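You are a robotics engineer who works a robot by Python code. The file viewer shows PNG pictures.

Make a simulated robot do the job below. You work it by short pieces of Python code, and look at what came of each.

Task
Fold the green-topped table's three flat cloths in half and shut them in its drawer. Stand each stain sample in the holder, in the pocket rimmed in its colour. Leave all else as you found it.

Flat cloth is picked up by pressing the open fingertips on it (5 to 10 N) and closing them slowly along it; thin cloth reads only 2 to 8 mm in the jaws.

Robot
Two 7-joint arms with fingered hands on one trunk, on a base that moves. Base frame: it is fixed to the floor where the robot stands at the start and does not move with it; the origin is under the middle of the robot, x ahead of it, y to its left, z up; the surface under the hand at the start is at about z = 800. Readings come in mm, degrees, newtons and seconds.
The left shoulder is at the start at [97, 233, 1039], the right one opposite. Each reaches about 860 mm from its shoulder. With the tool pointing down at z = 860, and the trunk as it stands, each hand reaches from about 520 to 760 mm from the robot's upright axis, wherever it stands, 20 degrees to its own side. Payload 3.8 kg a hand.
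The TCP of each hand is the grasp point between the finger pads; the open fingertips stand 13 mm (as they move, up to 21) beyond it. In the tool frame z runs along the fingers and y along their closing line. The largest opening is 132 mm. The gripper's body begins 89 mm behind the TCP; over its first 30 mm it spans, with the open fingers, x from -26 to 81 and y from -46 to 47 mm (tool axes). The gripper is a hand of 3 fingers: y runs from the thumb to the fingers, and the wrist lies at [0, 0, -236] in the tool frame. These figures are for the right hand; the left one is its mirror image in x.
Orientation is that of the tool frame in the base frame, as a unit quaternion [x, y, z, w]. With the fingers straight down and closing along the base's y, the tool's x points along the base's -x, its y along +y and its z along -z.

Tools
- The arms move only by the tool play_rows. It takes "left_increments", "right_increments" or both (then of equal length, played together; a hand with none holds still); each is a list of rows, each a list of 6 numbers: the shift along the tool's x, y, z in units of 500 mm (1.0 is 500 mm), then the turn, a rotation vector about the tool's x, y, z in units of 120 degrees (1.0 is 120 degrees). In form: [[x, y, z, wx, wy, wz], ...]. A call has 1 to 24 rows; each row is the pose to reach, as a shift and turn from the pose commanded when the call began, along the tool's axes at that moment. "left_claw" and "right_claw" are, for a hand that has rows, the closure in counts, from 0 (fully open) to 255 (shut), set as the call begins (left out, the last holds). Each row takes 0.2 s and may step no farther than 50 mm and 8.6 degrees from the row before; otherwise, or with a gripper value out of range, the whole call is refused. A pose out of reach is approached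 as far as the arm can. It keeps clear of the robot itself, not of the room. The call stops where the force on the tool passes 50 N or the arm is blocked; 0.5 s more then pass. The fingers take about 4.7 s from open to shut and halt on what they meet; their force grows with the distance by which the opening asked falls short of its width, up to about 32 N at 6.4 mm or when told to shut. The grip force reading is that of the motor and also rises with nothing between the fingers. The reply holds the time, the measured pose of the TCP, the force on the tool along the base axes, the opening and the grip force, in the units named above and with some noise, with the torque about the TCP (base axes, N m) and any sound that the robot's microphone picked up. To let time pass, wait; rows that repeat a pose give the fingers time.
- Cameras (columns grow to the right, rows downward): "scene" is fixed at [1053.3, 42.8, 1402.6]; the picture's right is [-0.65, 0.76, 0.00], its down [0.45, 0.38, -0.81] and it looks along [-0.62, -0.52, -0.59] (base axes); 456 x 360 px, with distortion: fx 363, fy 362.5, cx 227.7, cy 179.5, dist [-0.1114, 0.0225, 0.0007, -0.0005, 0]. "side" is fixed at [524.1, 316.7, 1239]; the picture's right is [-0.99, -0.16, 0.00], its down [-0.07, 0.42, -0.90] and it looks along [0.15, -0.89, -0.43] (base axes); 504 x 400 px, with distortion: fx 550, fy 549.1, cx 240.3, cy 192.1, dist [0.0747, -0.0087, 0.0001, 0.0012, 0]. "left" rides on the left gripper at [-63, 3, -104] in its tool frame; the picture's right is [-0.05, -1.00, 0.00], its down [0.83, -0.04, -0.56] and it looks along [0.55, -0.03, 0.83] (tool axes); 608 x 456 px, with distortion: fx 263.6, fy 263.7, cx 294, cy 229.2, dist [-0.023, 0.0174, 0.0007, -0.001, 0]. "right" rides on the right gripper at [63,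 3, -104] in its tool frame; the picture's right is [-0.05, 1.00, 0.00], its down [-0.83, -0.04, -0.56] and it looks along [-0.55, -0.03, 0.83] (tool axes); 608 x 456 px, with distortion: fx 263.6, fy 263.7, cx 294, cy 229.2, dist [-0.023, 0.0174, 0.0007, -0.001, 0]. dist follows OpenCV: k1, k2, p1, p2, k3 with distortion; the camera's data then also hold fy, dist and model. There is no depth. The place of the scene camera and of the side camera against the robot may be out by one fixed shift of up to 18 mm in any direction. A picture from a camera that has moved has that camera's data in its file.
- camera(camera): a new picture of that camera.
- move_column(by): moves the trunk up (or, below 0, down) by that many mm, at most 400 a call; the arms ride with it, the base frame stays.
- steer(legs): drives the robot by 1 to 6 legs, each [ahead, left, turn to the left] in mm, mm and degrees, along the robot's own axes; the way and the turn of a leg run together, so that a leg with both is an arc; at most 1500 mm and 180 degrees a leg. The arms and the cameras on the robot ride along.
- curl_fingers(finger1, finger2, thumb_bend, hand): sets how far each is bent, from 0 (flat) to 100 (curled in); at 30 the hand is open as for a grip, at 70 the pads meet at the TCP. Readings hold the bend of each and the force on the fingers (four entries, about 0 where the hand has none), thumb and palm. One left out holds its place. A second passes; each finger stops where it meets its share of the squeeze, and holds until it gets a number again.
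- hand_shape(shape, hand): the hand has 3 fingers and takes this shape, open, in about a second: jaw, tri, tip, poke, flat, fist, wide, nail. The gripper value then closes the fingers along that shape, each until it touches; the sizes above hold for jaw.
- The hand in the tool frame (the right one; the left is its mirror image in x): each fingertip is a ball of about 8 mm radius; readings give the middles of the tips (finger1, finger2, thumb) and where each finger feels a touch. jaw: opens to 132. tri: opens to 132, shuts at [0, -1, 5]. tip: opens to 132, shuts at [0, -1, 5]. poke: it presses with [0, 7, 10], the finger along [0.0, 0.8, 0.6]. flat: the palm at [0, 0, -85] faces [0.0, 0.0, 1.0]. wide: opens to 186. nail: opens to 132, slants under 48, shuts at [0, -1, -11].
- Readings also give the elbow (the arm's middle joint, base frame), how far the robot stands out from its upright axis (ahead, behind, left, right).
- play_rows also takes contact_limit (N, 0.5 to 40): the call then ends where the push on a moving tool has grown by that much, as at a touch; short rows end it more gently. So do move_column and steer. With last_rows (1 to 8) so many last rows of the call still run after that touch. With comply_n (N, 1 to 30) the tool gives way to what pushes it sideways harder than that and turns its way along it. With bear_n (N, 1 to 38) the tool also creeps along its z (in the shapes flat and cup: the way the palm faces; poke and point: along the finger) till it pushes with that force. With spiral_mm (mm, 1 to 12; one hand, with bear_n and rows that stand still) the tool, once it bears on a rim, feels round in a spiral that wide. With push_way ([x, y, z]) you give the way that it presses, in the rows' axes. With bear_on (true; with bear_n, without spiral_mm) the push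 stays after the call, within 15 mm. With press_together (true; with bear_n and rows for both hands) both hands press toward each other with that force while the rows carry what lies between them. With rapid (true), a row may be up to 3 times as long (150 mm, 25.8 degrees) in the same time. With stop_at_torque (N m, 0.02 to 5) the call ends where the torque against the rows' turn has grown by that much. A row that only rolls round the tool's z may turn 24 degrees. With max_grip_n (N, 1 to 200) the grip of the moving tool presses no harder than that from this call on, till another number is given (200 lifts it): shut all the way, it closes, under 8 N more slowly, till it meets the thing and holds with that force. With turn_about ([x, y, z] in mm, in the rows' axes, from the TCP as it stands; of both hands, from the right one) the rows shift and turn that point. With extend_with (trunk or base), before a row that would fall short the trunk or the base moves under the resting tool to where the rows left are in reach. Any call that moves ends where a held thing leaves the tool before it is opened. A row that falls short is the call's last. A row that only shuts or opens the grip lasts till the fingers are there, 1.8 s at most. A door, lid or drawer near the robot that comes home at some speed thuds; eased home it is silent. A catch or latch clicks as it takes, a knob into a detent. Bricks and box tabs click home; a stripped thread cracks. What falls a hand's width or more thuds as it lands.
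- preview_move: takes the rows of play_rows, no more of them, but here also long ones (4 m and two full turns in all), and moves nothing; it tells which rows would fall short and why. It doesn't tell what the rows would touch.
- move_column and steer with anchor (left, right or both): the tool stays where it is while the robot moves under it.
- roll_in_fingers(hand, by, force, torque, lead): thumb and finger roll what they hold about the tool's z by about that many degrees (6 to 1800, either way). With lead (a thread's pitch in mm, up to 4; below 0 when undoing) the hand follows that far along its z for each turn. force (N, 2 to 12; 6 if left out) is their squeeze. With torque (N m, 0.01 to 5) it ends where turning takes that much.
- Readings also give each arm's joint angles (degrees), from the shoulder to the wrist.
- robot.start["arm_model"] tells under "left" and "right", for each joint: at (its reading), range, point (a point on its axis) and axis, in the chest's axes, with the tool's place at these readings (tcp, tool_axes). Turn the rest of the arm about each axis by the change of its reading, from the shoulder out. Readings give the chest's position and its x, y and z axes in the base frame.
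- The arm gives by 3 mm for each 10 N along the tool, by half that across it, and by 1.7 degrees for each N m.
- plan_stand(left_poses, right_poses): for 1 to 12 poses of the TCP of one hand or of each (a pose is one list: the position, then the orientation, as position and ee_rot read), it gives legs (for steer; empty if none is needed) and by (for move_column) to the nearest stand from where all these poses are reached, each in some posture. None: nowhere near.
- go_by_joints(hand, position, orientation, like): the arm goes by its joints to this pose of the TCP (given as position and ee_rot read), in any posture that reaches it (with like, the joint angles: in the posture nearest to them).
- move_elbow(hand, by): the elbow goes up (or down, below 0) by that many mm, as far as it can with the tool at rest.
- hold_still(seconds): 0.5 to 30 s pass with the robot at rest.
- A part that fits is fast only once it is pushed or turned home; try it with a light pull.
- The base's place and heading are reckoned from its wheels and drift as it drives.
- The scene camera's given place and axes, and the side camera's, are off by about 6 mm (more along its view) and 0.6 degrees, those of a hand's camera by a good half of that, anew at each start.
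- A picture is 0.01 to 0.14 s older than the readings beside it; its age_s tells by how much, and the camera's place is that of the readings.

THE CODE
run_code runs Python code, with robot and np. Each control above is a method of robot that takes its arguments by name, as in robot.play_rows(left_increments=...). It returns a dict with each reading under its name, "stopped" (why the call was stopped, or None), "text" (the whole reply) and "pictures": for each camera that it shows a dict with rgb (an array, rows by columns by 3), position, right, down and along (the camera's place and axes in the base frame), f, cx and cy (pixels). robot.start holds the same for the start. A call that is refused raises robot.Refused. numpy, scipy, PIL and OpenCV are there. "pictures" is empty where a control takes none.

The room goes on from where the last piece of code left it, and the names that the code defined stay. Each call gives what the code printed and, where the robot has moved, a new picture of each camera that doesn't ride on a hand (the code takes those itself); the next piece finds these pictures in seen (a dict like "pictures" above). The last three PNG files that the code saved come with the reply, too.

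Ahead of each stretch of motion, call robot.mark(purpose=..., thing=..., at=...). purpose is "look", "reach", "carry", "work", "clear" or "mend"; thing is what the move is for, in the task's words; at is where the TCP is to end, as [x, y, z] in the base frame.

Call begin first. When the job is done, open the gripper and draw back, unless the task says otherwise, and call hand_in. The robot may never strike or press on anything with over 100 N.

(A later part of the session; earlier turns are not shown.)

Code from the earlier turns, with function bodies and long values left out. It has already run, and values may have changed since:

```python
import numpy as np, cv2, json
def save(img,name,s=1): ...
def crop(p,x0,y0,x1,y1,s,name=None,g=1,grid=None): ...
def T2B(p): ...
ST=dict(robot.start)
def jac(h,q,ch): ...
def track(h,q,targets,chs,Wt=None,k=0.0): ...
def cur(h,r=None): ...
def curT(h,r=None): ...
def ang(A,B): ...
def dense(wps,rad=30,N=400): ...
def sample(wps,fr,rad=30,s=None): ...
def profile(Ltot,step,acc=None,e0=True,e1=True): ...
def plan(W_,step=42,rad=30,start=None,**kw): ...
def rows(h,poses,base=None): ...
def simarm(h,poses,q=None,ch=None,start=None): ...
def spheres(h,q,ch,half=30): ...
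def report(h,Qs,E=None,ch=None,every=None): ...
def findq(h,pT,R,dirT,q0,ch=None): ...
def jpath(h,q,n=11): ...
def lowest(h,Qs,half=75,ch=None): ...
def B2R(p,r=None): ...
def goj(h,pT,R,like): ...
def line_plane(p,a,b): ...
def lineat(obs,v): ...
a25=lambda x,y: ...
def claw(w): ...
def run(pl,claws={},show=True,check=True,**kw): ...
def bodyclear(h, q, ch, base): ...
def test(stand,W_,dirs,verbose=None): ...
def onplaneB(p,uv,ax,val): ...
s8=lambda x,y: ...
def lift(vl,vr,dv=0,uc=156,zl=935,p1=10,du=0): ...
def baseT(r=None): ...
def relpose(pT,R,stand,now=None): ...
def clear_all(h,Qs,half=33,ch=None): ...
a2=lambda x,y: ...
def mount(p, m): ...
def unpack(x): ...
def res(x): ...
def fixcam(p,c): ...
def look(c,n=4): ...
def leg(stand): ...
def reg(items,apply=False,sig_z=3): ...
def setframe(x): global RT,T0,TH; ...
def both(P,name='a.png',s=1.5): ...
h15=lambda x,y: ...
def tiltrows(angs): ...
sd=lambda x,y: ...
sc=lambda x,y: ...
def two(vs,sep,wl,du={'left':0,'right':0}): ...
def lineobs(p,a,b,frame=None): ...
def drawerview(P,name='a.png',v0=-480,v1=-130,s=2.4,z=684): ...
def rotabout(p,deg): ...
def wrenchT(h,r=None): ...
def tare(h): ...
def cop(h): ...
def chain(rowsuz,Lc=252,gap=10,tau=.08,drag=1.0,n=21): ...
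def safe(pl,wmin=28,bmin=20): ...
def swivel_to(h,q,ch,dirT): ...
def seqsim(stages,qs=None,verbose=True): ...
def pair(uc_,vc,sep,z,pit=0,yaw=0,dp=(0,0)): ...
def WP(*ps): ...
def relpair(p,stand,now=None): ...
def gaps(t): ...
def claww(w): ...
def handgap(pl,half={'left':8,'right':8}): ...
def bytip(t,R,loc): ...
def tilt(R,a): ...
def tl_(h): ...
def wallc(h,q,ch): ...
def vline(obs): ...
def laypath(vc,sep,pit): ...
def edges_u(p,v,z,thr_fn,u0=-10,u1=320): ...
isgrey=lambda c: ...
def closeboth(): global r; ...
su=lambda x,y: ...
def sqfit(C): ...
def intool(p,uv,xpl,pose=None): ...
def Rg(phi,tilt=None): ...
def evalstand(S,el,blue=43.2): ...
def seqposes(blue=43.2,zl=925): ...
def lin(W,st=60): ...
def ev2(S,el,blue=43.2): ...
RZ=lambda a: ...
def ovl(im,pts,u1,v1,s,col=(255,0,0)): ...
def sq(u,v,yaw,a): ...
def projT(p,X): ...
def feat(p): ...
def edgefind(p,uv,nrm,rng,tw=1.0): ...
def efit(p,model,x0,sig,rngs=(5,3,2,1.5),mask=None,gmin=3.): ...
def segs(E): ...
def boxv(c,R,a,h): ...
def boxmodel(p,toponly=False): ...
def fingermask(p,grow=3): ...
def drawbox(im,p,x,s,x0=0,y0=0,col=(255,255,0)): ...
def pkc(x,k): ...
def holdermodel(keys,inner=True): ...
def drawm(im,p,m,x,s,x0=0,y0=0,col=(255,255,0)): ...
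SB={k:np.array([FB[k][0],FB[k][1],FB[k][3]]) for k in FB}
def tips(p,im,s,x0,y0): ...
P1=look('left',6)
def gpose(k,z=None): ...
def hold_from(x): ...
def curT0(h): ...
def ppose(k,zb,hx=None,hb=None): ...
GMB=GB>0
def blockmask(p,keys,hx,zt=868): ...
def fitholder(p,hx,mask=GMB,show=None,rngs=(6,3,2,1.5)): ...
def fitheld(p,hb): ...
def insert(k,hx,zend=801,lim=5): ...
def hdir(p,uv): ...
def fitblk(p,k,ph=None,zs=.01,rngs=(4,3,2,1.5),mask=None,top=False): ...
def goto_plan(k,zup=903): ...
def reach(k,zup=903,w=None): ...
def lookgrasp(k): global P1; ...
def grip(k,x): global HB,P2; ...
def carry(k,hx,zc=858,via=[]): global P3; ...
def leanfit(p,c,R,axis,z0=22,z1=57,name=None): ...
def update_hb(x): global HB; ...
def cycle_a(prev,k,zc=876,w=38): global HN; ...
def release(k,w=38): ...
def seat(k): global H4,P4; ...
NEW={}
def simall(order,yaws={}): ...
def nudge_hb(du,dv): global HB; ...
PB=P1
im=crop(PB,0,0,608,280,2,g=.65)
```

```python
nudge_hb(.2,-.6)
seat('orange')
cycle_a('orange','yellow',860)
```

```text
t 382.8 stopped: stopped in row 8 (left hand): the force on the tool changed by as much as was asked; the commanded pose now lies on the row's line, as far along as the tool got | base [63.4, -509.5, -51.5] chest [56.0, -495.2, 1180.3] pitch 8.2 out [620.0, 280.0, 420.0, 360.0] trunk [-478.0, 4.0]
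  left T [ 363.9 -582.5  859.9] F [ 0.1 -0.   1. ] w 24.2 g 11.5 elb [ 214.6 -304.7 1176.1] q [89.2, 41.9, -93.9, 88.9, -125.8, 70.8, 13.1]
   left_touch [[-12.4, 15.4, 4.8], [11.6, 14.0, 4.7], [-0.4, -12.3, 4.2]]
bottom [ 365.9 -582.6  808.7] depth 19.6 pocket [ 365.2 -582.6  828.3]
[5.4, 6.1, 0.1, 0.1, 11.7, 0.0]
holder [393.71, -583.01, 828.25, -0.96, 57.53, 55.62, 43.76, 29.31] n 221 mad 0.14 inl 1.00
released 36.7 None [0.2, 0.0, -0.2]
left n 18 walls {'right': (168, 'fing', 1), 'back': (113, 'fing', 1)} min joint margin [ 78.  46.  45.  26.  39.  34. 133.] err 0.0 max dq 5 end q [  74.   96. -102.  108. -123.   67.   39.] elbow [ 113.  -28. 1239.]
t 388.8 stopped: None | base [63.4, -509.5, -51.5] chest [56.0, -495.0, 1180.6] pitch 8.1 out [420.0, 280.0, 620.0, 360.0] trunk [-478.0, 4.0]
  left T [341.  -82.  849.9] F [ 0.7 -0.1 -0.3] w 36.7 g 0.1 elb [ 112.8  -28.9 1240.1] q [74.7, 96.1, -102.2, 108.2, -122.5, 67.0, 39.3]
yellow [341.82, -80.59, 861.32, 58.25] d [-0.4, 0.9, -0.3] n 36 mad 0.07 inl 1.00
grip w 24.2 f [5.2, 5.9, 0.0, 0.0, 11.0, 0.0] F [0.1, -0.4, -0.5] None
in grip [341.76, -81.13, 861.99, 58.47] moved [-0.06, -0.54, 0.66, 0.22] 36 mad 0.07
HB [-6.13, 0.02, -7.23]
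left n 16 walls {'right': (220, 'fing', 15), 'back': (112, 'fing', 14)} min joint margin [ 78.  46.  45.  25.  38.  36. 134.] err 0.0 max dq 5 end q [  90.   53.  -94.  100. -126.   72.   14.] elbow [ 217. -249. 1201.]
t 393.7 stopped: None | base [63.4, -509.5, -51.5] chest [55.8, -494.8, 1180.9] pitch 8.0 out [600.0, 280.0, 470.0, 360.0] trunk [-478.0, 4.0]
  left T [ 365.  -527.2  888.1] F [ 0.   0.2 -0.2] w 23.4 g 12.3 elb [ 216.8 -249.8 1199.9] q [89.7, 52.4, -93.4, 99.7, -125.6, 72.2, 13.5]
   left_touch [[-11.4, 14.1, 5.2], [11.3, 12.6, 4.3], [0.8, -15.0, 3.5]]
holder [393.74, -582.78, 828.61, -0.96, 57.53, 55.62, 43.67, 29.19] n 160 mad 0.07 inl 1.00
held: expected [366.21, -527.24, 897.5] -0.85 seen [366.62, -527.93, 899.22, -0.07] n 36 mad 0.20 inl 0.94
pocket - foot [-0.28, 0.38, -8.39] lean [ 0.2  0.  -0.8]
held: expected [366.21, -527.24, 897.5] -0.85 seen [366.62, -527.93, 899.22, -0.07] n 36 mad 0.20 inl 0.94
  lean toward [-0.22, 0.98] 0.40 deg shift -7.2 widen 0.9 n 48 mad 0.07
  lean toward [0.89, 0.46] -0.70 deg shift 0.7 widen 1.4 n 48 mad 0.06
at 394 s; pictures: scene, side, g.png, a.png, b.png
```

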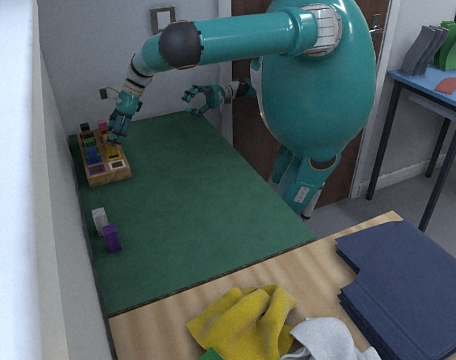

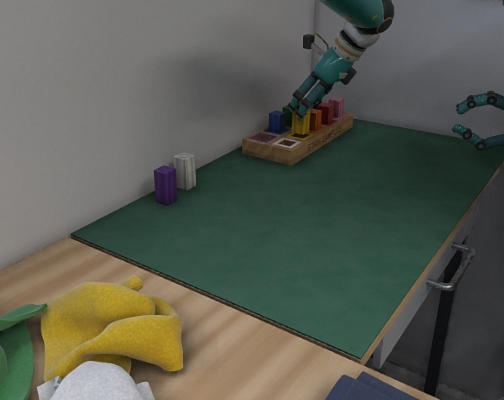

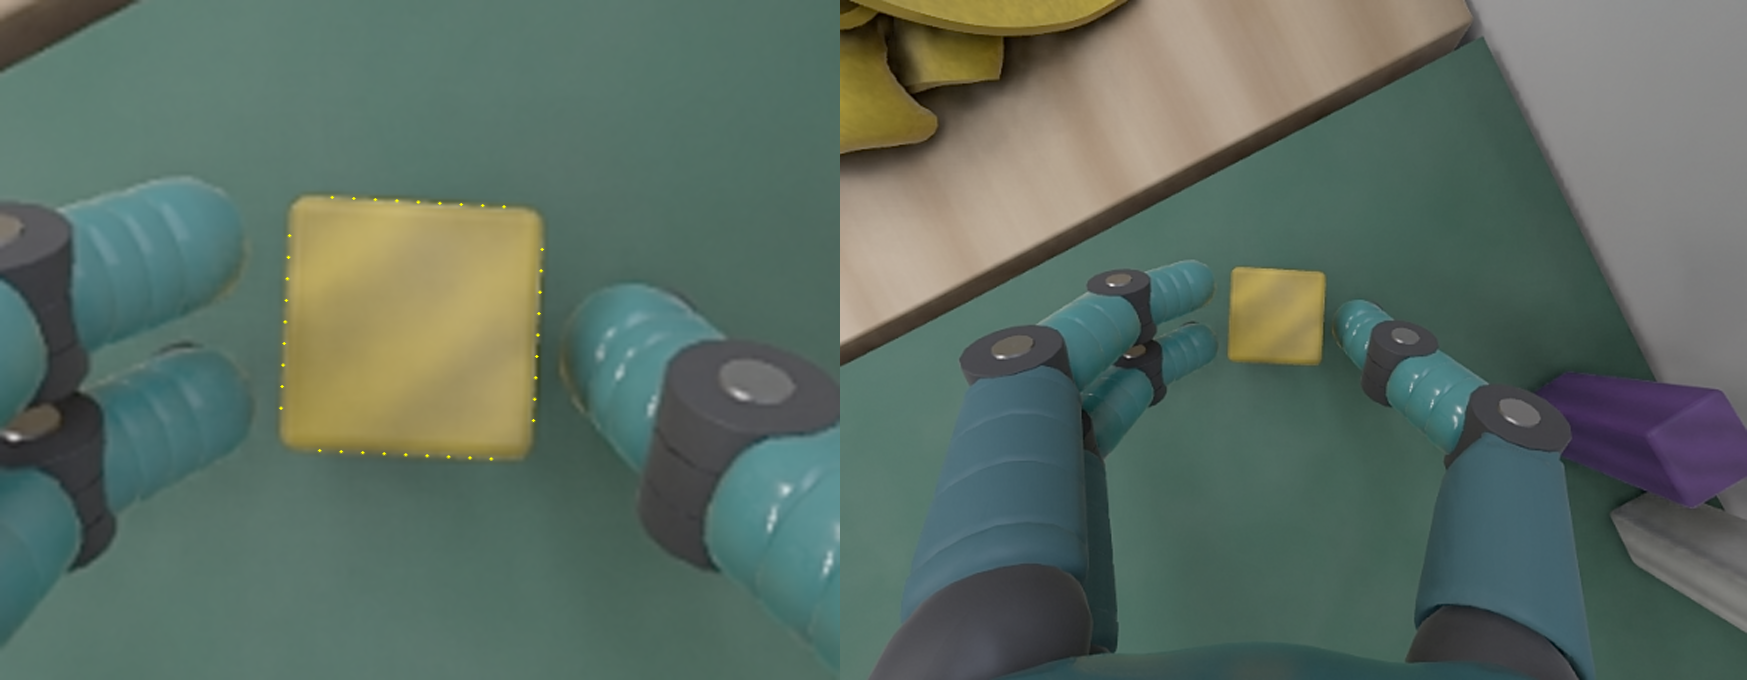

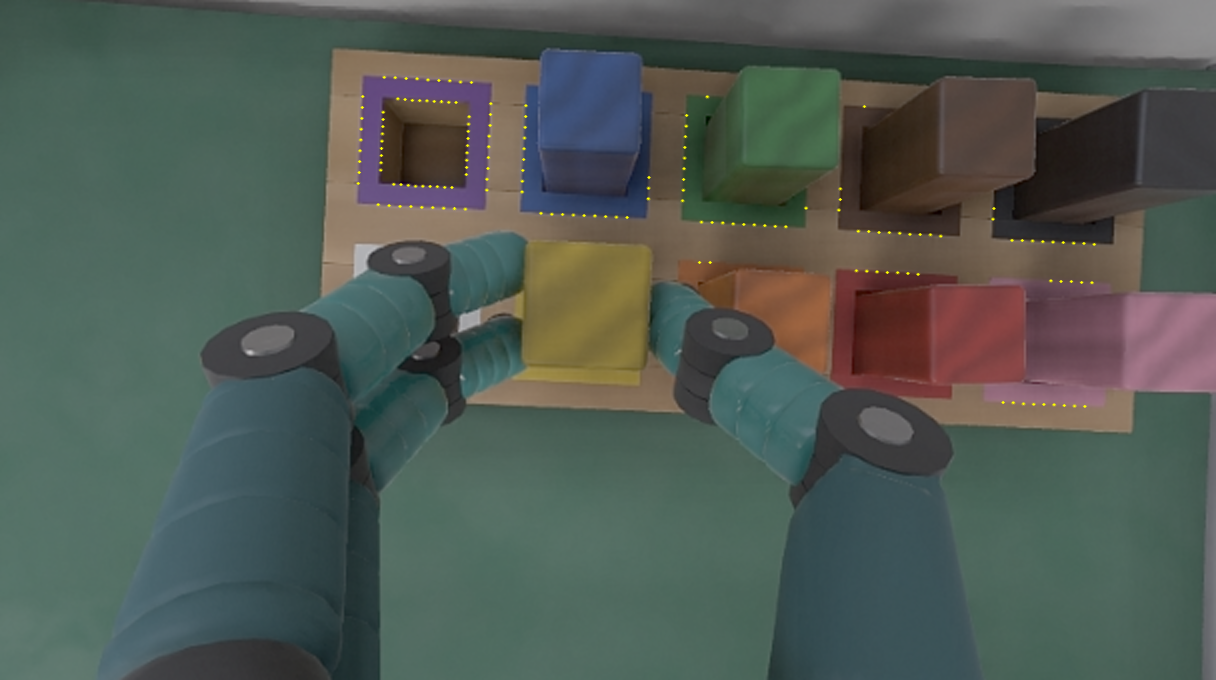

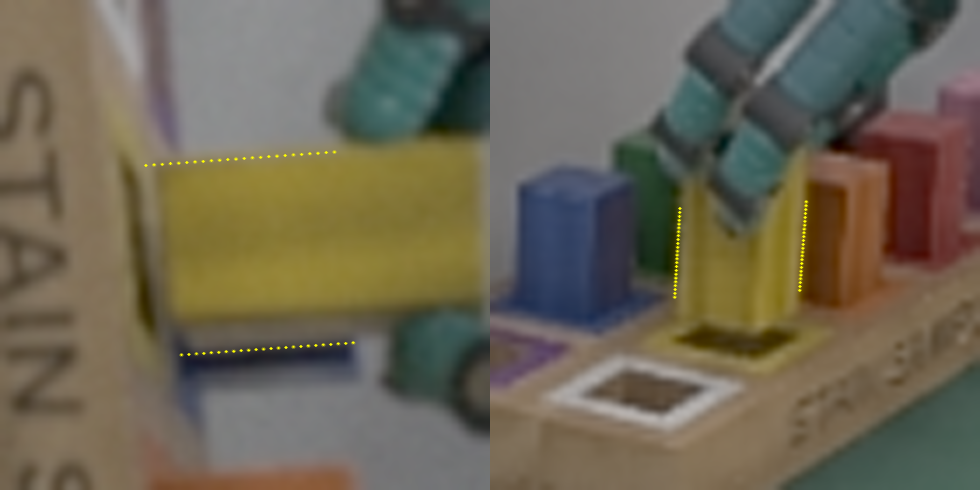

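```python
nudge_hb(.3,-.2)
seat('yellow')
SB['purple']=np.array([438.3,-178.8,2.2])
cycle_a('yellow','purple',880)
```

```text
t 395.9 stopped: stopped in row 8 (left hand): the force on the tool changed by as much as was asked; the commanded pose now lies on the row's line, as far along as the tool got | base [63.4, -509.5, -51.5] chest [55.7, -494.8, 1180.8] pitch 8.0 out [600.0, 280.0, 470.0, 360.0] trunk [-478.0, 3.0]
  left T [ 363.6 -526.   859.4] F [ 0.2 -0.4  0.6] w 23.8 g 11.7 elb [ 216.8 -249.7 1182. ] q [86.7, 51.4, -94.1, 98.7, -129.2, 69.8, 14.4]
   left_touch [[-11.7, 13.0, 5.4], [11.0, 14.1, 4.4], [0.1, -14.9, 4.5]]
bottom [ 365.5 -527.2  808.3] depth 20.3 pocket [ 365.9 -526.7  828.6]
[5.4, 6.4, 0.1, 0.1, 11.7, 0.1]
holder [393.36, -582.81, 828.31, -0.96, 57.53, 55.62, 43.73, 29.22] n 182 mad 0.10 inl 1.00
released 36.3 None [0.0, 0.2, 0.0]
left n 15 walls {'right': (224, 'fing', 0), 'back': (41, 'fing', 12)} min joint margin [ 80.  50.  46.  33.  35.  43. 156.] err 0.0 max dq 6 end q [  75.   93. -101.  100. -127.   36.  -10.] elbow [ 124.  -38. 1233.]
t 401.0 stopped: None | base [63.4, -509.5, -51.5] chest [56.0, -495.0, 1180.6] pitch 8.1 out [510.0, 280.0, 610.0, 360.0] trunk [-478.0, 3.0]
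  left T [ 437.4 -178.5  850.1] F [ 0.3 -0.1 -0.2] w 36.3 g 0.0 elb [ 123.6  -38.3 1233.3] q [74.7, 93.3, -101.2, 99.7, -127.7, 35.7, -9.8]
purple [438.47, -178.7, 859.71, 2.33] d [0.2, 0.1, 0.1] n 35 mad 0.13 inl 1.00
grip w 23.0 f [5.3, 5.6, 0.1, 0.0, 11.1, 0.1] F [0.2, -0.2, 0.0] None
in grip [439.02, -179.23, 861.13, 2.25] moved [0.55, -0.53, 1.42, -0.08] 36 mad 0.14
HB [-5.71, -0.06, -7.26]
left n 14 walls {'right': (274, 'fing', 11), 'back': (40, 'fing', 0)} min joint margin [ 78.  48.  46.  37.  38.  49. 152.] err 0.0 max dq 6 end q [  88.   60.  -94.   95. -124.   64.    4.] elbow [ 213. -208. 1205.]
t 405.4 stopped: None | base [63.4, -509.5, -51.5] chest [55.3, -494.3, 1181.5] pitch 7.8 out [620.0, 280.0, 500.0, 360.0] trunk [-478.0, 3.0]
  left T [ 424.3 -471.7  888.6] F [ 0.   0.1 -0.6] w 23.0 g 12.4 elb [ 212.1 -209.  1205. ] q [87.8, 59.5, -94.1, 94.3, -124.1, 63.8, 3.9]
   left_touch [[-11.1, 14.1, 5.5], [11.2, 14.0, 5.0], [-0.4, -14.2, 4.0]]
holder [393.46, -582.07, 828.84, -0.95, 57.53, 55.62, 43.78, 29.43] n 127 mad 0.13 inl 0.99
held: expected [425.12, -471.71, 897.8] -0.61 seen [424.59, -471.59, 899.54, -0.01] n 36 mad 0.22 inl 0.75
pocket - foot [-1.29, 0.47, -8.46] lean [-0.1 -0.2 -0.6]
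held: expected [425.12, -471.71, 897.8] -0.61 seen [424.59, -471.59, 899.54, -0.01] n 36 mad 0.22 inl 0.75
  lean toward [-0.3, 0.95] 0.17 deg shift -7.4 widen 0.3 n 48 mad 0.04
  lean toward [0.85, 0.53] -0.86 deg shift 0.6 widen 1.0 n 48 mad 0.04
at 405 s; pictures: scene, side, g.png, a.png, b.png
```

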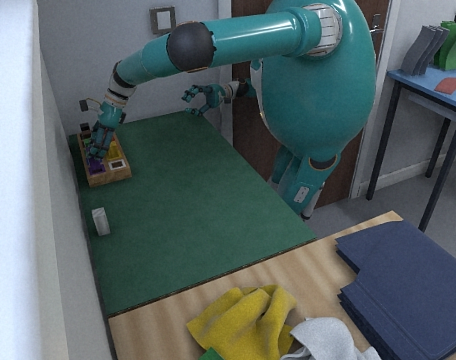

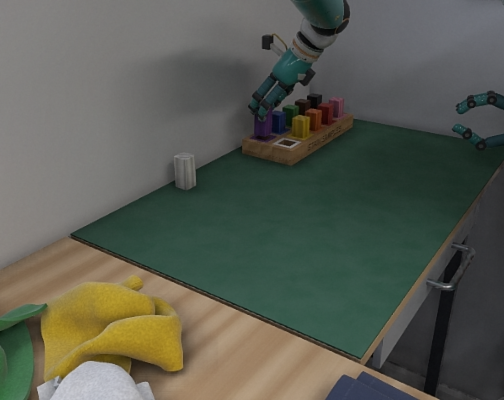

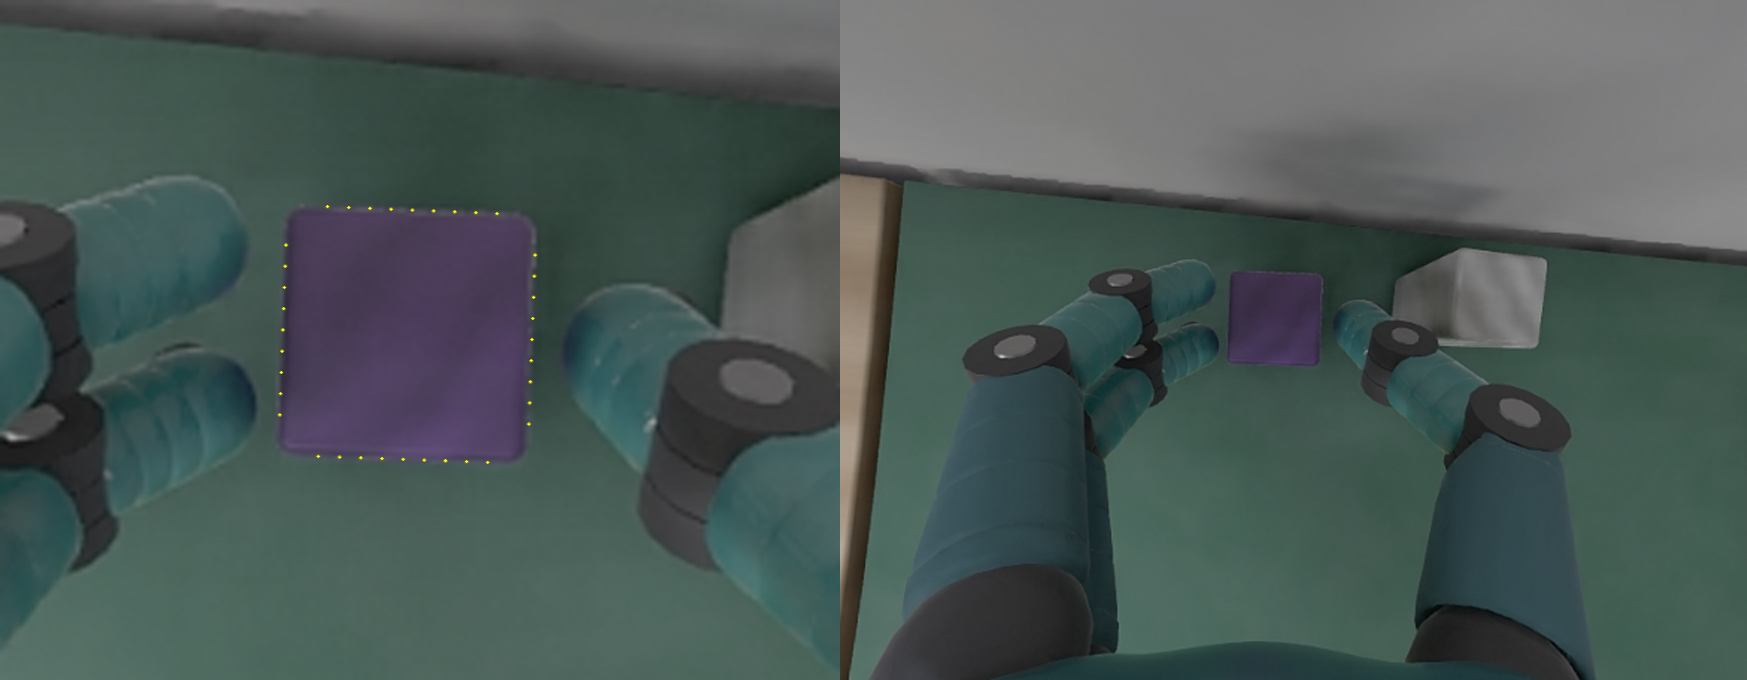

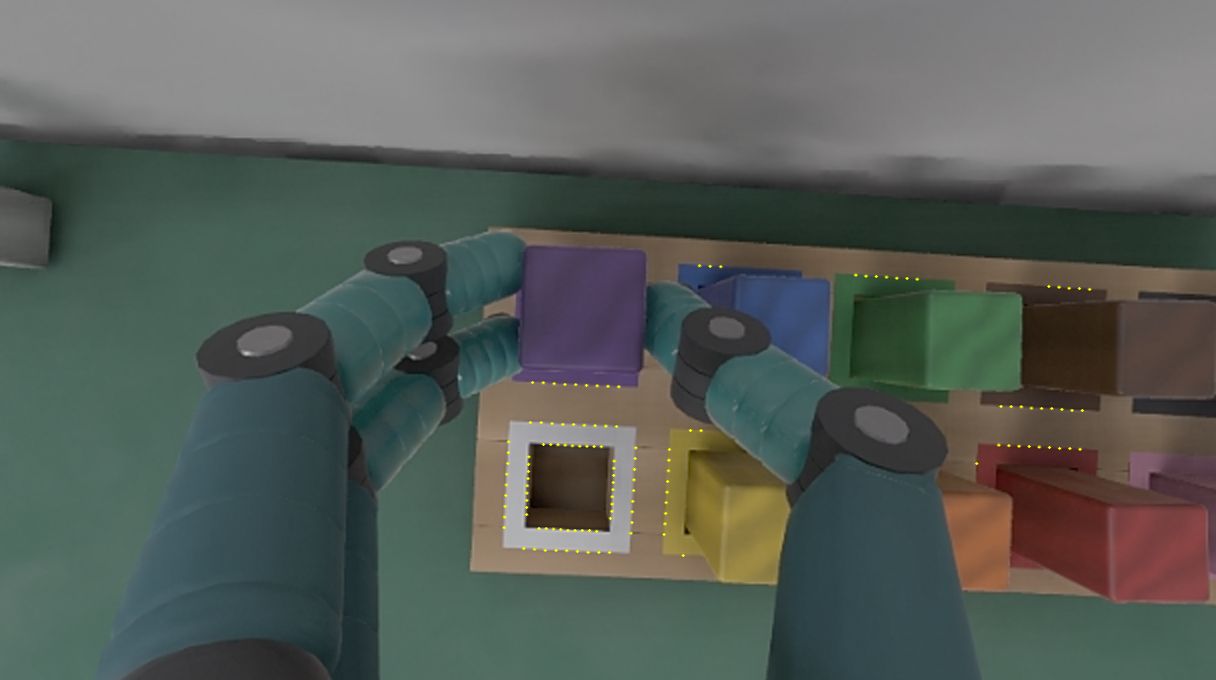

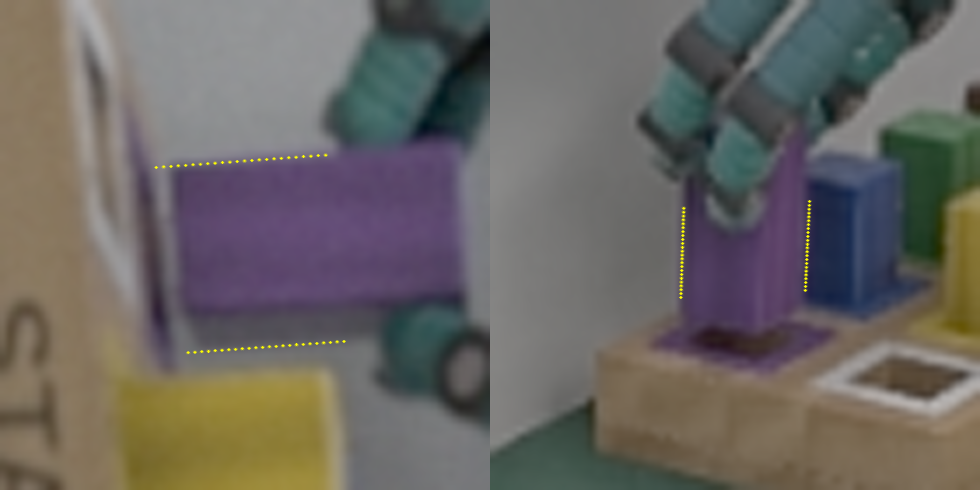

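```python
nudge_hb(.6,0)
x,inf=fitblk(P1,'white',zs=2,rngs=(5,3,2,1.5),mask=GMB)
seat('purple')
if inf['inl']>.7 and np.abs(x[:2]-SB['white'][:2]).max()<3: SB['white']=(SB['white']+x[[0,1,3]])/2
cycle_a('purple','white',864)
```

```text
white [449.53, -243.96, 858.68, -2.42] d [0.5, 2.0, 0.1] n 61 mad 0.24 inl 0.79
t 407.7 stopped: stopped in row 8 (left hand): the force on the tool changed by as much as was asked; the commanded pose now lies on the row's line, as far along as the tool got | base [63.4, -509.5, -51.5] chest [55.1, -494.1, 1181.4] pitch 7.8 out [620.0, 280.0, 500.0, 360.0] trunk [-479.0, 3.0]
  left T [ 423.1 -471.4  860.4] F [0.1 0.  1.3] w 23.4 g 12.0 elb [ 212.5 -212.1 1189. ] q [85.0, 57.9, -94.5, 92.5, -126.3, 61.5, 4.1]
   left_touch [[-12.5, 13.5, 5.5], [10.8, 14.1, 4.6], [0.1, -14.7, 4.0]]
bottom [ 423.8 -471.3  809.1] depth 19.7 pocket [ 424.1 -471.3  828.8]
[6.0, 6.8, 0.1, 0.0, 12.7, 0.1]
holder [393.47, -582.14, 828.76, -0.93, 57.53, 55.61, 43.73, 29.46] n 131 mad 0.12 inl 0.99
released 37.8 None [0.5, 0.1, 0.2]
left n 12 walls {'right': (277, 'fing', 0), 'back': (28, 'fing', 11)} min joint margin [ 82.  57.  48.  41.  37.  51. 156.] err 0.0 max dq 5 end q [  76.   86.  -99.   98. -127.   39.  -11.] elbow [ 148.  -65. 1220.]
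t 412.3 stopped: None | base [63.4, -509.5, -51.5] chest [55.3, -494.2, 1181.5] pitch 7.8 out [550.0, 280.0, 600.0, 360.0] trunk [-479.0, 3.0]
  left T [ 448.1 -244.6  848.9] F [0. 0. 0.] w 37.8 g 0.0 elb [ 147.6  -63.6 1217.8] q [74.4, 86.3, -96.7, 98.0, -126.4, 39.4, -12.0]
white [450.45, -245.59, 860.61, -2.3] d [1.2, -0.6, 0.2] n 36 mad 0.07 inl 1.00
grip w 24.6 f [5.2, 5.2, 0.1, 0.1, 10.5, 0.0] F [0.0, 0.2, 0.2] None
in grip [451.03, -245.24, 860.59, -3.33] moved [0.58, 0.35, -0.03, -1.02] 36 mad 0.18
HB [-5.65, -0.1, -6.94]
left n 12 walls {'right': (276, 'fing', 11), 'back': (26, 'fing', 0)} min joint margin [ 82.  56.  51.  33.  35.  42. 155.] err 0.0 max dq 6 end q [  86.   61.  -92.  107. -129.   72.   14.] elbow [ 209. -195. 1201.]
t 416.6 stopped: None | base [63.4, -509.5, -51.5] chest [55.6, -494.5, 1181.2] pitch 7.9 out [570.0, 280.0, 510.0, 360.0] trunk [-479.0, 3.0]
  left T [ 365.2 -471.1  887.3] F [-0.1  0.2 -0.5] w 24.2 g 11.7 elb [ 210.2 -197.6 1202. ] q [86.4, 61.2, -92.4, 107.1, -128.5, 71.6, 13.9]
   left_touch [[-10.3, 13.8, 4.9], [12.1, 13.0, 5.1], [0.4, -14.1, 3.7]]
holder [393.39, -582.53, 828.87, -0.81, 57.53, 55.61, 43.64, 29.46] n 95 mad 0.06 inl 1.00
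held: expected [366.12, -471.19, 896.2] -0.7 seen [366.5, -471.08, 897.27, -0.49] n 36 mad 0.18 inl 0.94
pocket - foot [0.3, 0.13, -6.82] lean [ 0.1  0.2 -0.7]
held: expected [366.12, -471.19, 896.2] -0.7 seen [366.5, -471.08, 897.27, -0.49] n 36 mad 0.18 inl 0.94
  lean toward [-0.34, 0.94] 0.69 deg shift -7.4 widen 0.8 n 47 mad 0.14
  lean toward [0.87, 0.49] 1.14 deg shift 0.0 widen 1.6 n 48 mad 0.03
at 417 s; pictures: scene, side, g.png, a.png, b.png
```

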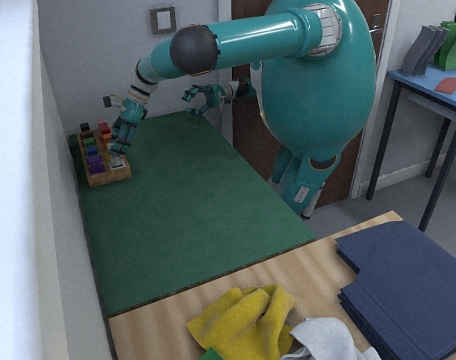

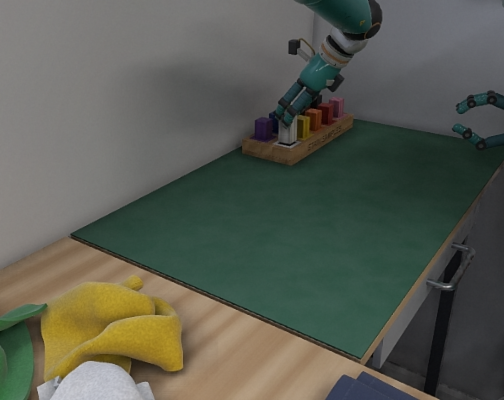

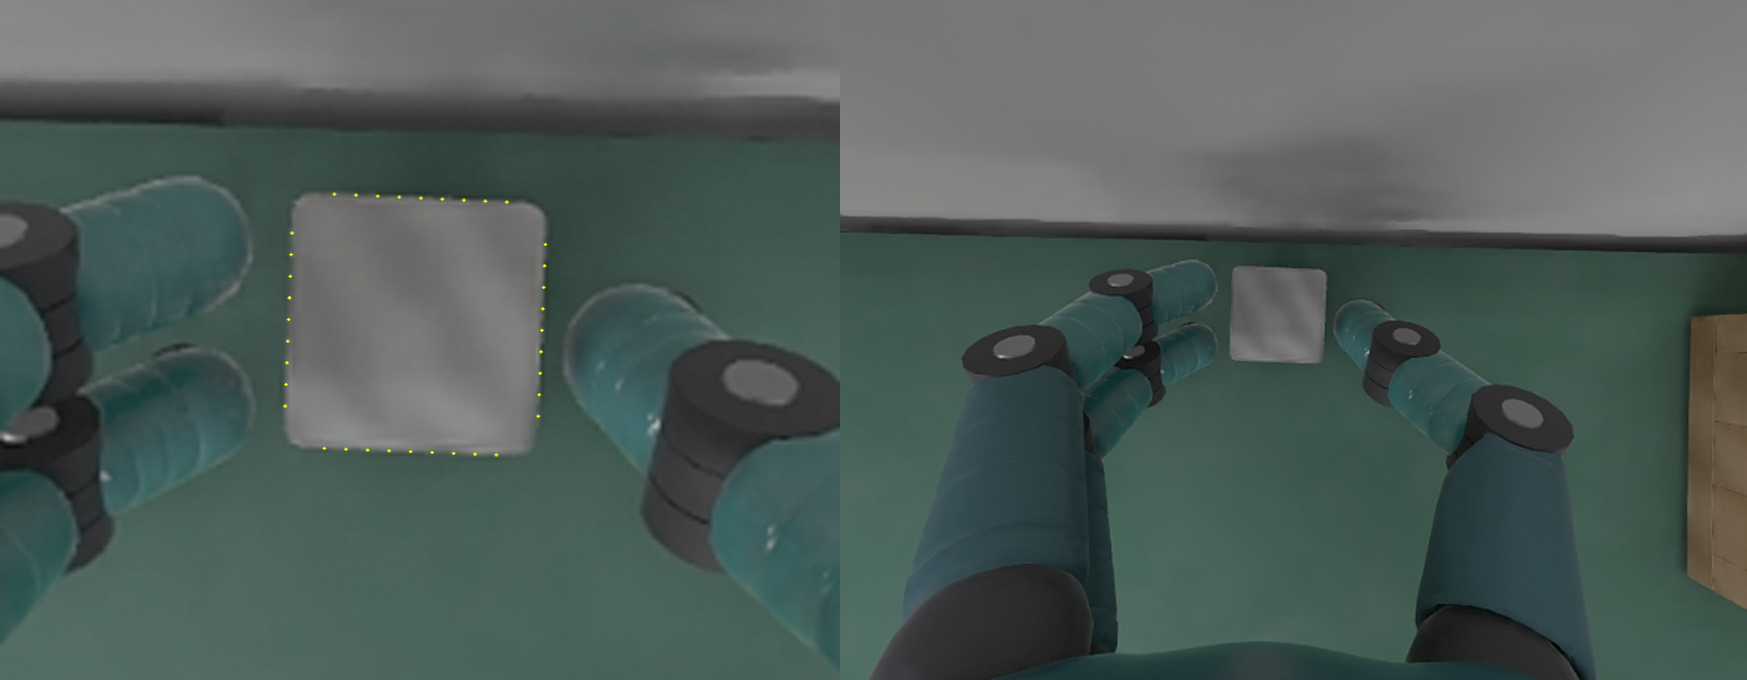

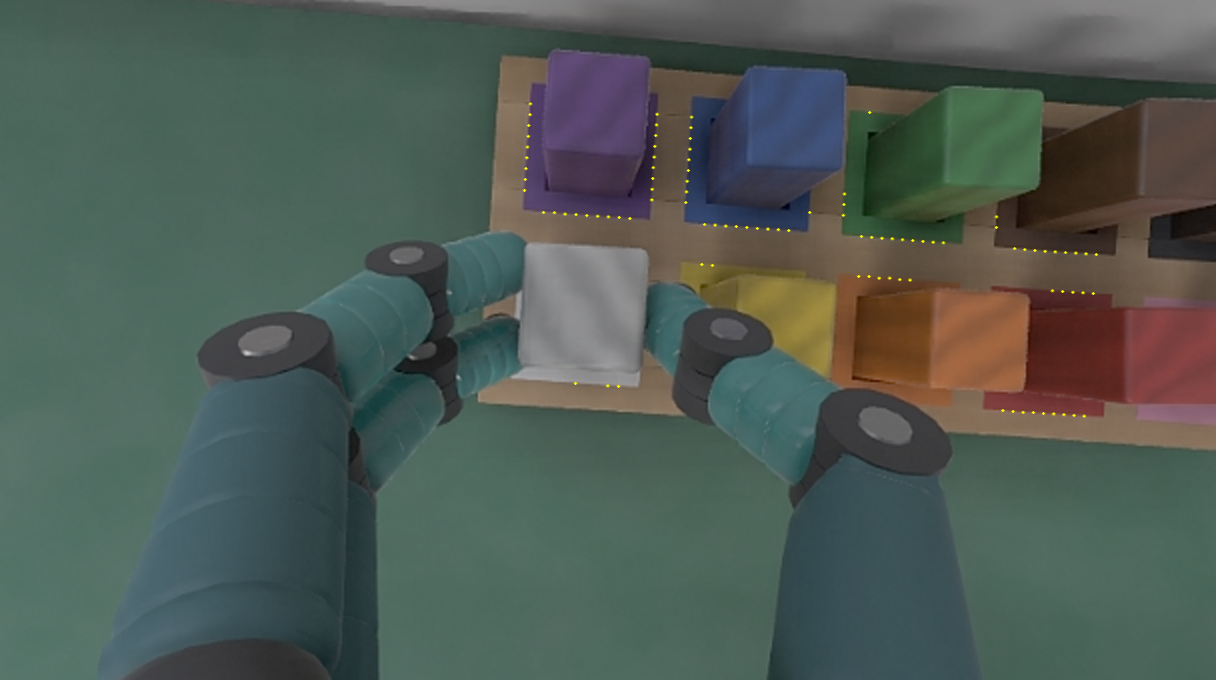

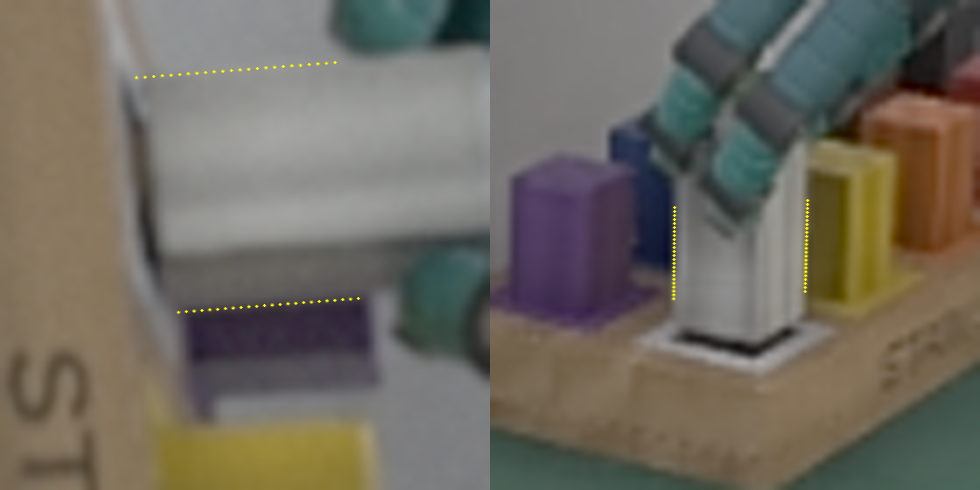

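```python
nudge_hb(-.4,-.5)
seat('white')
release('white',38)
p0,R0=curT('left'); up=p0.copy(); up[2]=905
fin=(np.array([290,-480,975.]),Rg(-1))
pl=plan({'left':[(up,R0),fin]},step=36,rad=18,acc=11)
if safe(pl):
    robot.mark(purpose='clear',thing='white stain sample',at=list(map(float,T2B(fin[0]))))
    r=run(pl,check=False)
PF=look('left',6); crop(PF,180,20,608,260,3,'l.png',g=.65)
pr=look('right',6); save(np.rot90(crop(pr,200,0,330,230,5,g=.6)),'r.png')
ps=look('side',8); crop(ps,220,70,380,180,7,'s.png',g=.65)
```

```text
t 418.8 stopped: stopped in row 8 (left hand): the force on the tool changed by as much as was asked; the commanded pose now lies on the row's line, as far along as the tool got | base [63.4, -509.5, -51.5] chest [55.1, -494.1, 1181.5] pitch 7.8 out [570.0, 280.0, 510.0, 360.0] trunk [-479.0, 3.0]
  left T [ 365.9 -471.   861.4] F [ 0.  -0.1  1. ] w 24.6 g 11.9 elb [ 210.9 -201.8 1188.9] q [84.2, 59.5, -94.2, 105.5, -132.0, 69.3, 15.7]
   left_touch [[-10.7, 14.0, 5.4], [12.4, 14.6, 5.5], [-0.3, -13.6, 3.6]]
bottom [ 367.1 -471.4  809.8] depth 19.1 pocket [ 366.2 -470.9  828.9]
[5.3, 6.0, 0.1, 0.0, 11.4, 0.0]
holder [393.05, -582.32, 828.7, -0.93, 57.54, 55.61, 43.67, 29.46] n 101 mad 0.10 inl 0.99
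released 37.1 None [-0.2, 0.0, 0.1]
left n 7 walls {'right': (266, 'fing', 6), 'back': (112, 'fing', 1)} min joint margin [ 74.  82.  53.  20.  33.  31. 152.] err 0.0 max dq 5 end q [  96.   65.  -89.  124. -119.   84.   20.] elbow [ 204. -193. 1253.]
   body 195
safe
t 423.0 stopped: None | base [63.4, -509.5, -51.5] chest [55.3, -494.2, 1181.5] pitch 7.8 out [510.0, 280.0, 510.0, 360.0] trunk [-479.0, 3.0]
  left T [ 291.6 -480.8  973.7] F [ 0.4 -0.1  0.2] w 37.1 g 0.1 elb [ 203.9 -193.  1252.1] q [95.6, 64.9, -88.5, 123.6, -119.7, 83.5, 19.4]
at 423 s; pictures: scene, side, l.png, r.png, s.png
```

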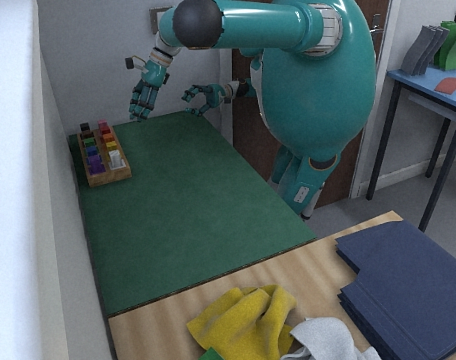

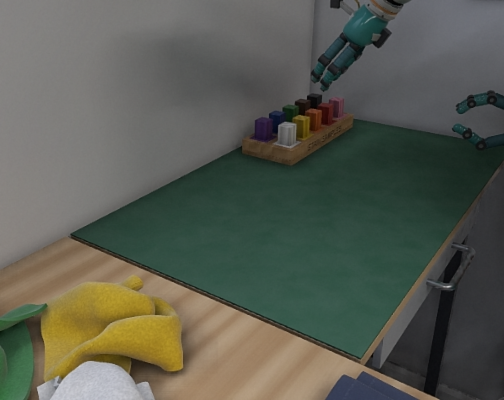

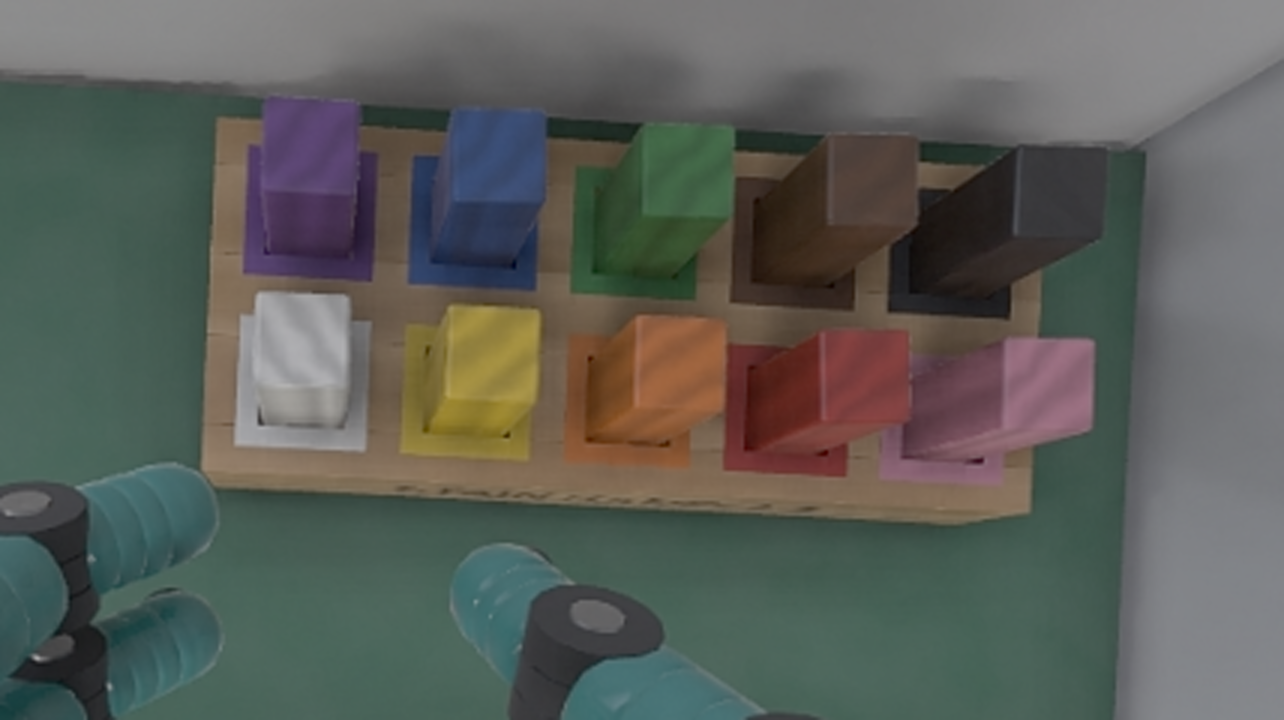

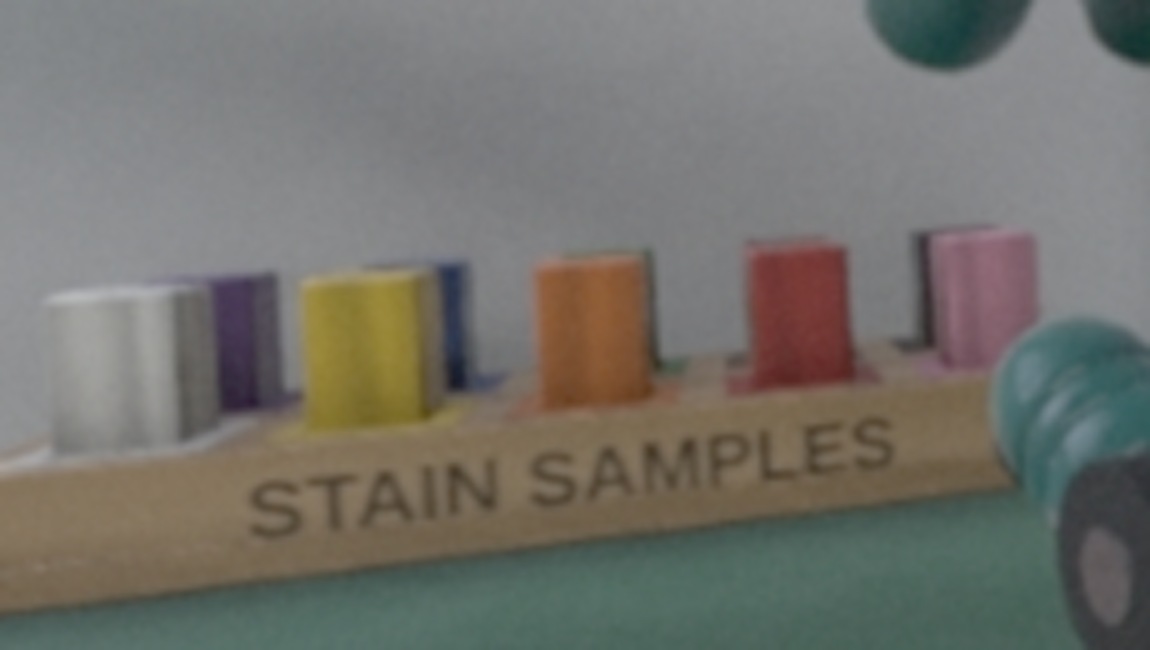

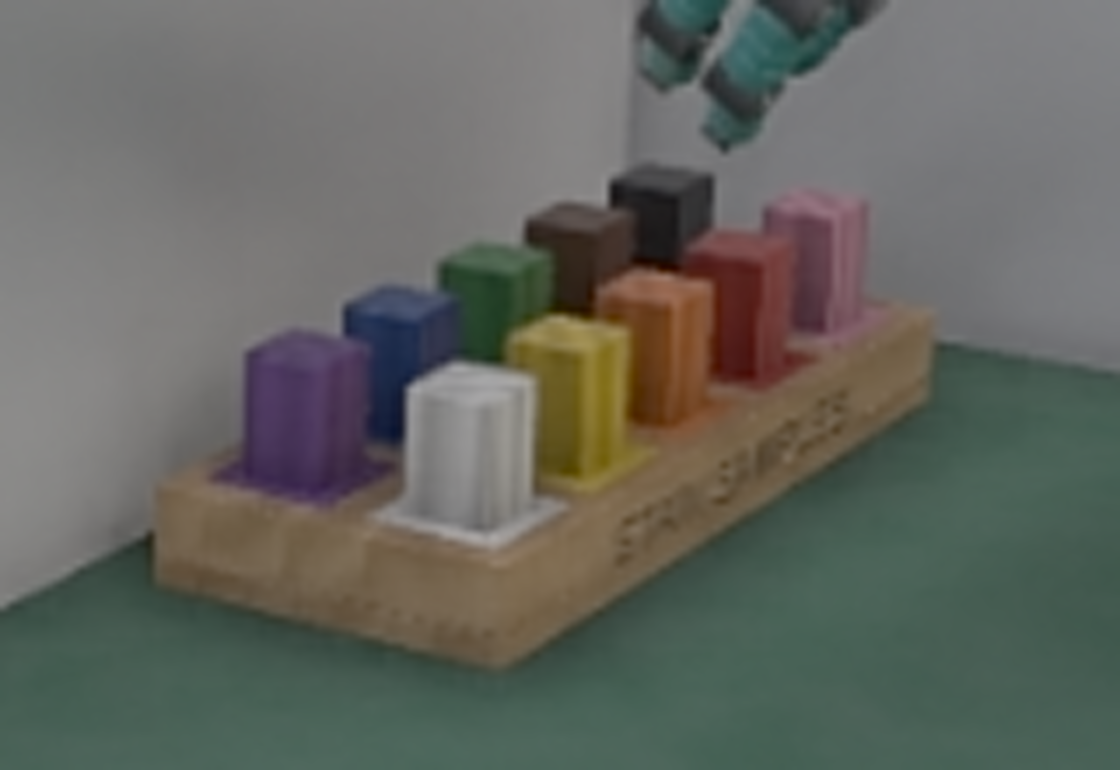

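```python
pc=look('scene',6); ps=look('side',6); S0=robot.start['pictures']
def f32(p): q=dict(p); q['rgb']=np.asarray(p['rgb']).astype(np.float32); return q
save(np.hstack([crop(f32(S0['scene']),0,0,456,360,1.7,g=.8),crop(pc,0,0,456,360,1.7,g=.8)]),'a.png')
save(np.hstack([crop(f32(S0['side']),0,0,504,400,1.55,g=.8),crop(ps,0,0,504,400,1.55,g=.8)]),'b.png')
print(ST['left_width'],ST['right_width'],ST.get('left_touch'),ST.get('right_touch'),ST['left_wrist_force'],ST['right_wrist_force'])
```

```text
37.1 22.2 None None [0.3, -0.3, 0.2] [0.8, -0.2, 0.3]
at 423 s; pictures: a.png, b.png
```

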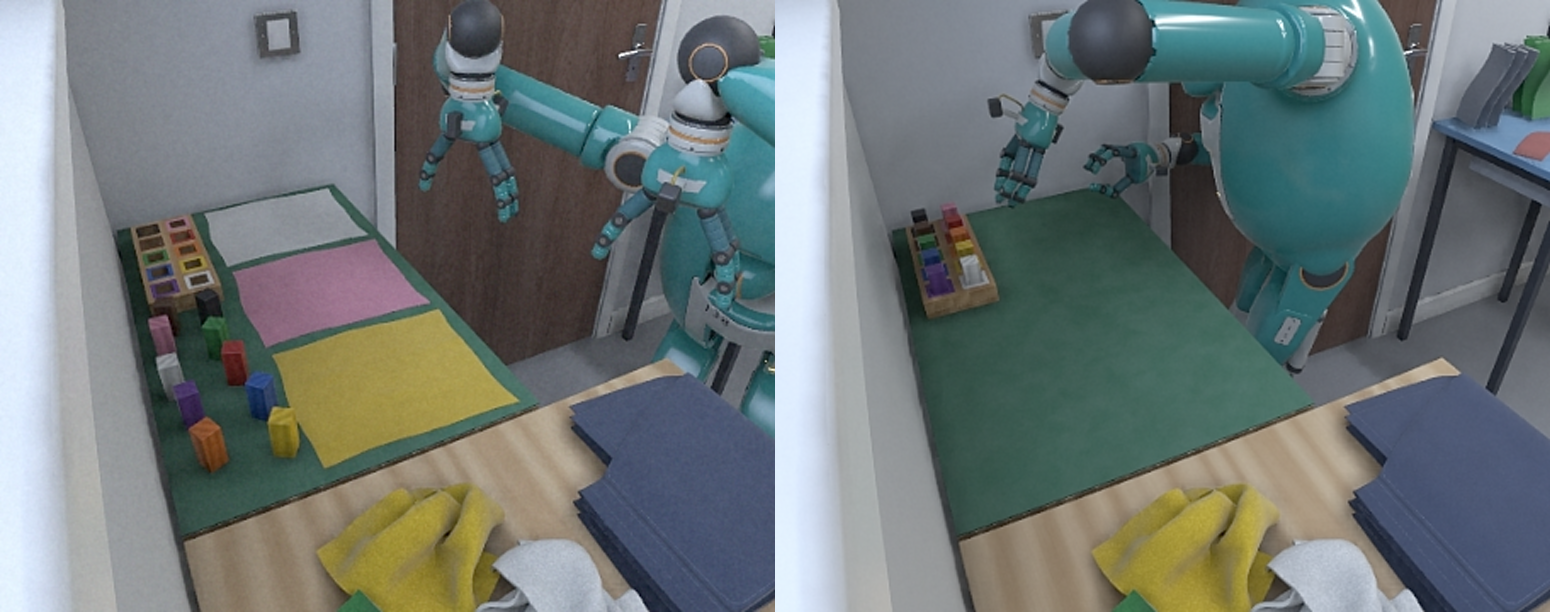

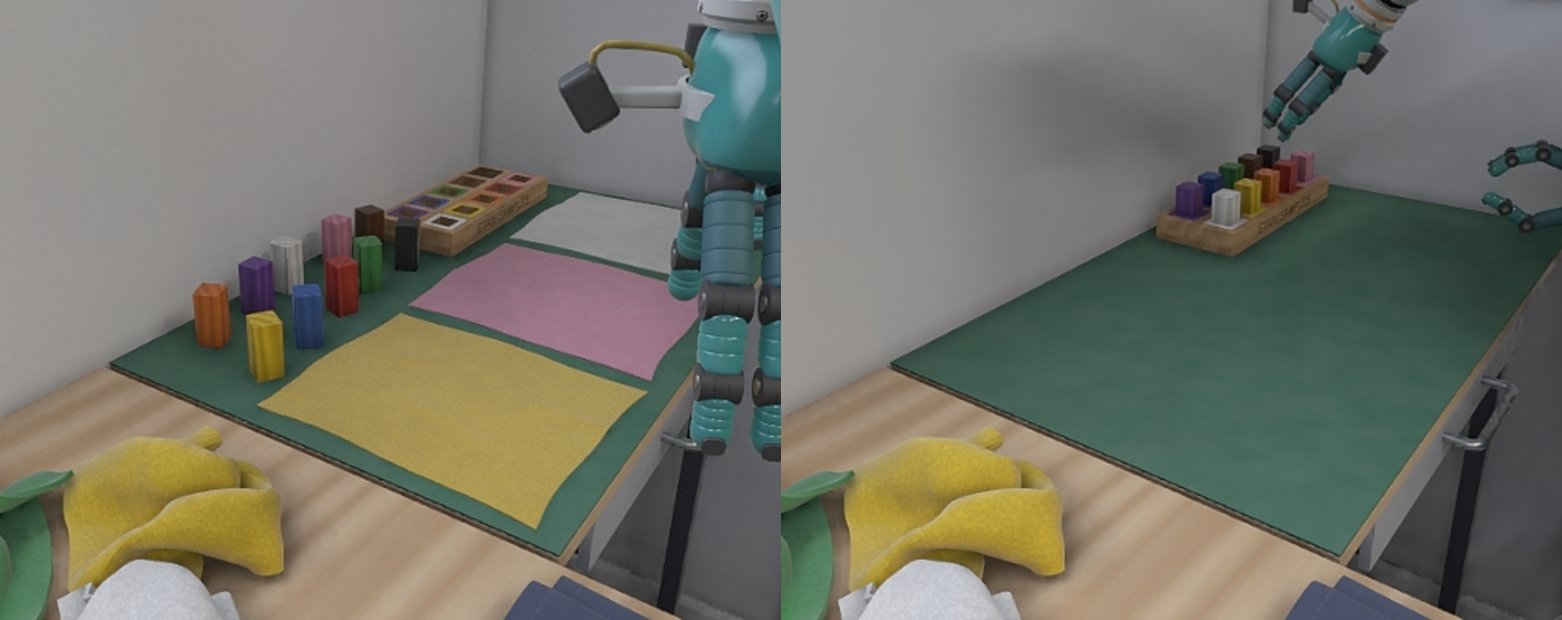

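Request:
hand_in()

```text
Handed in.
```

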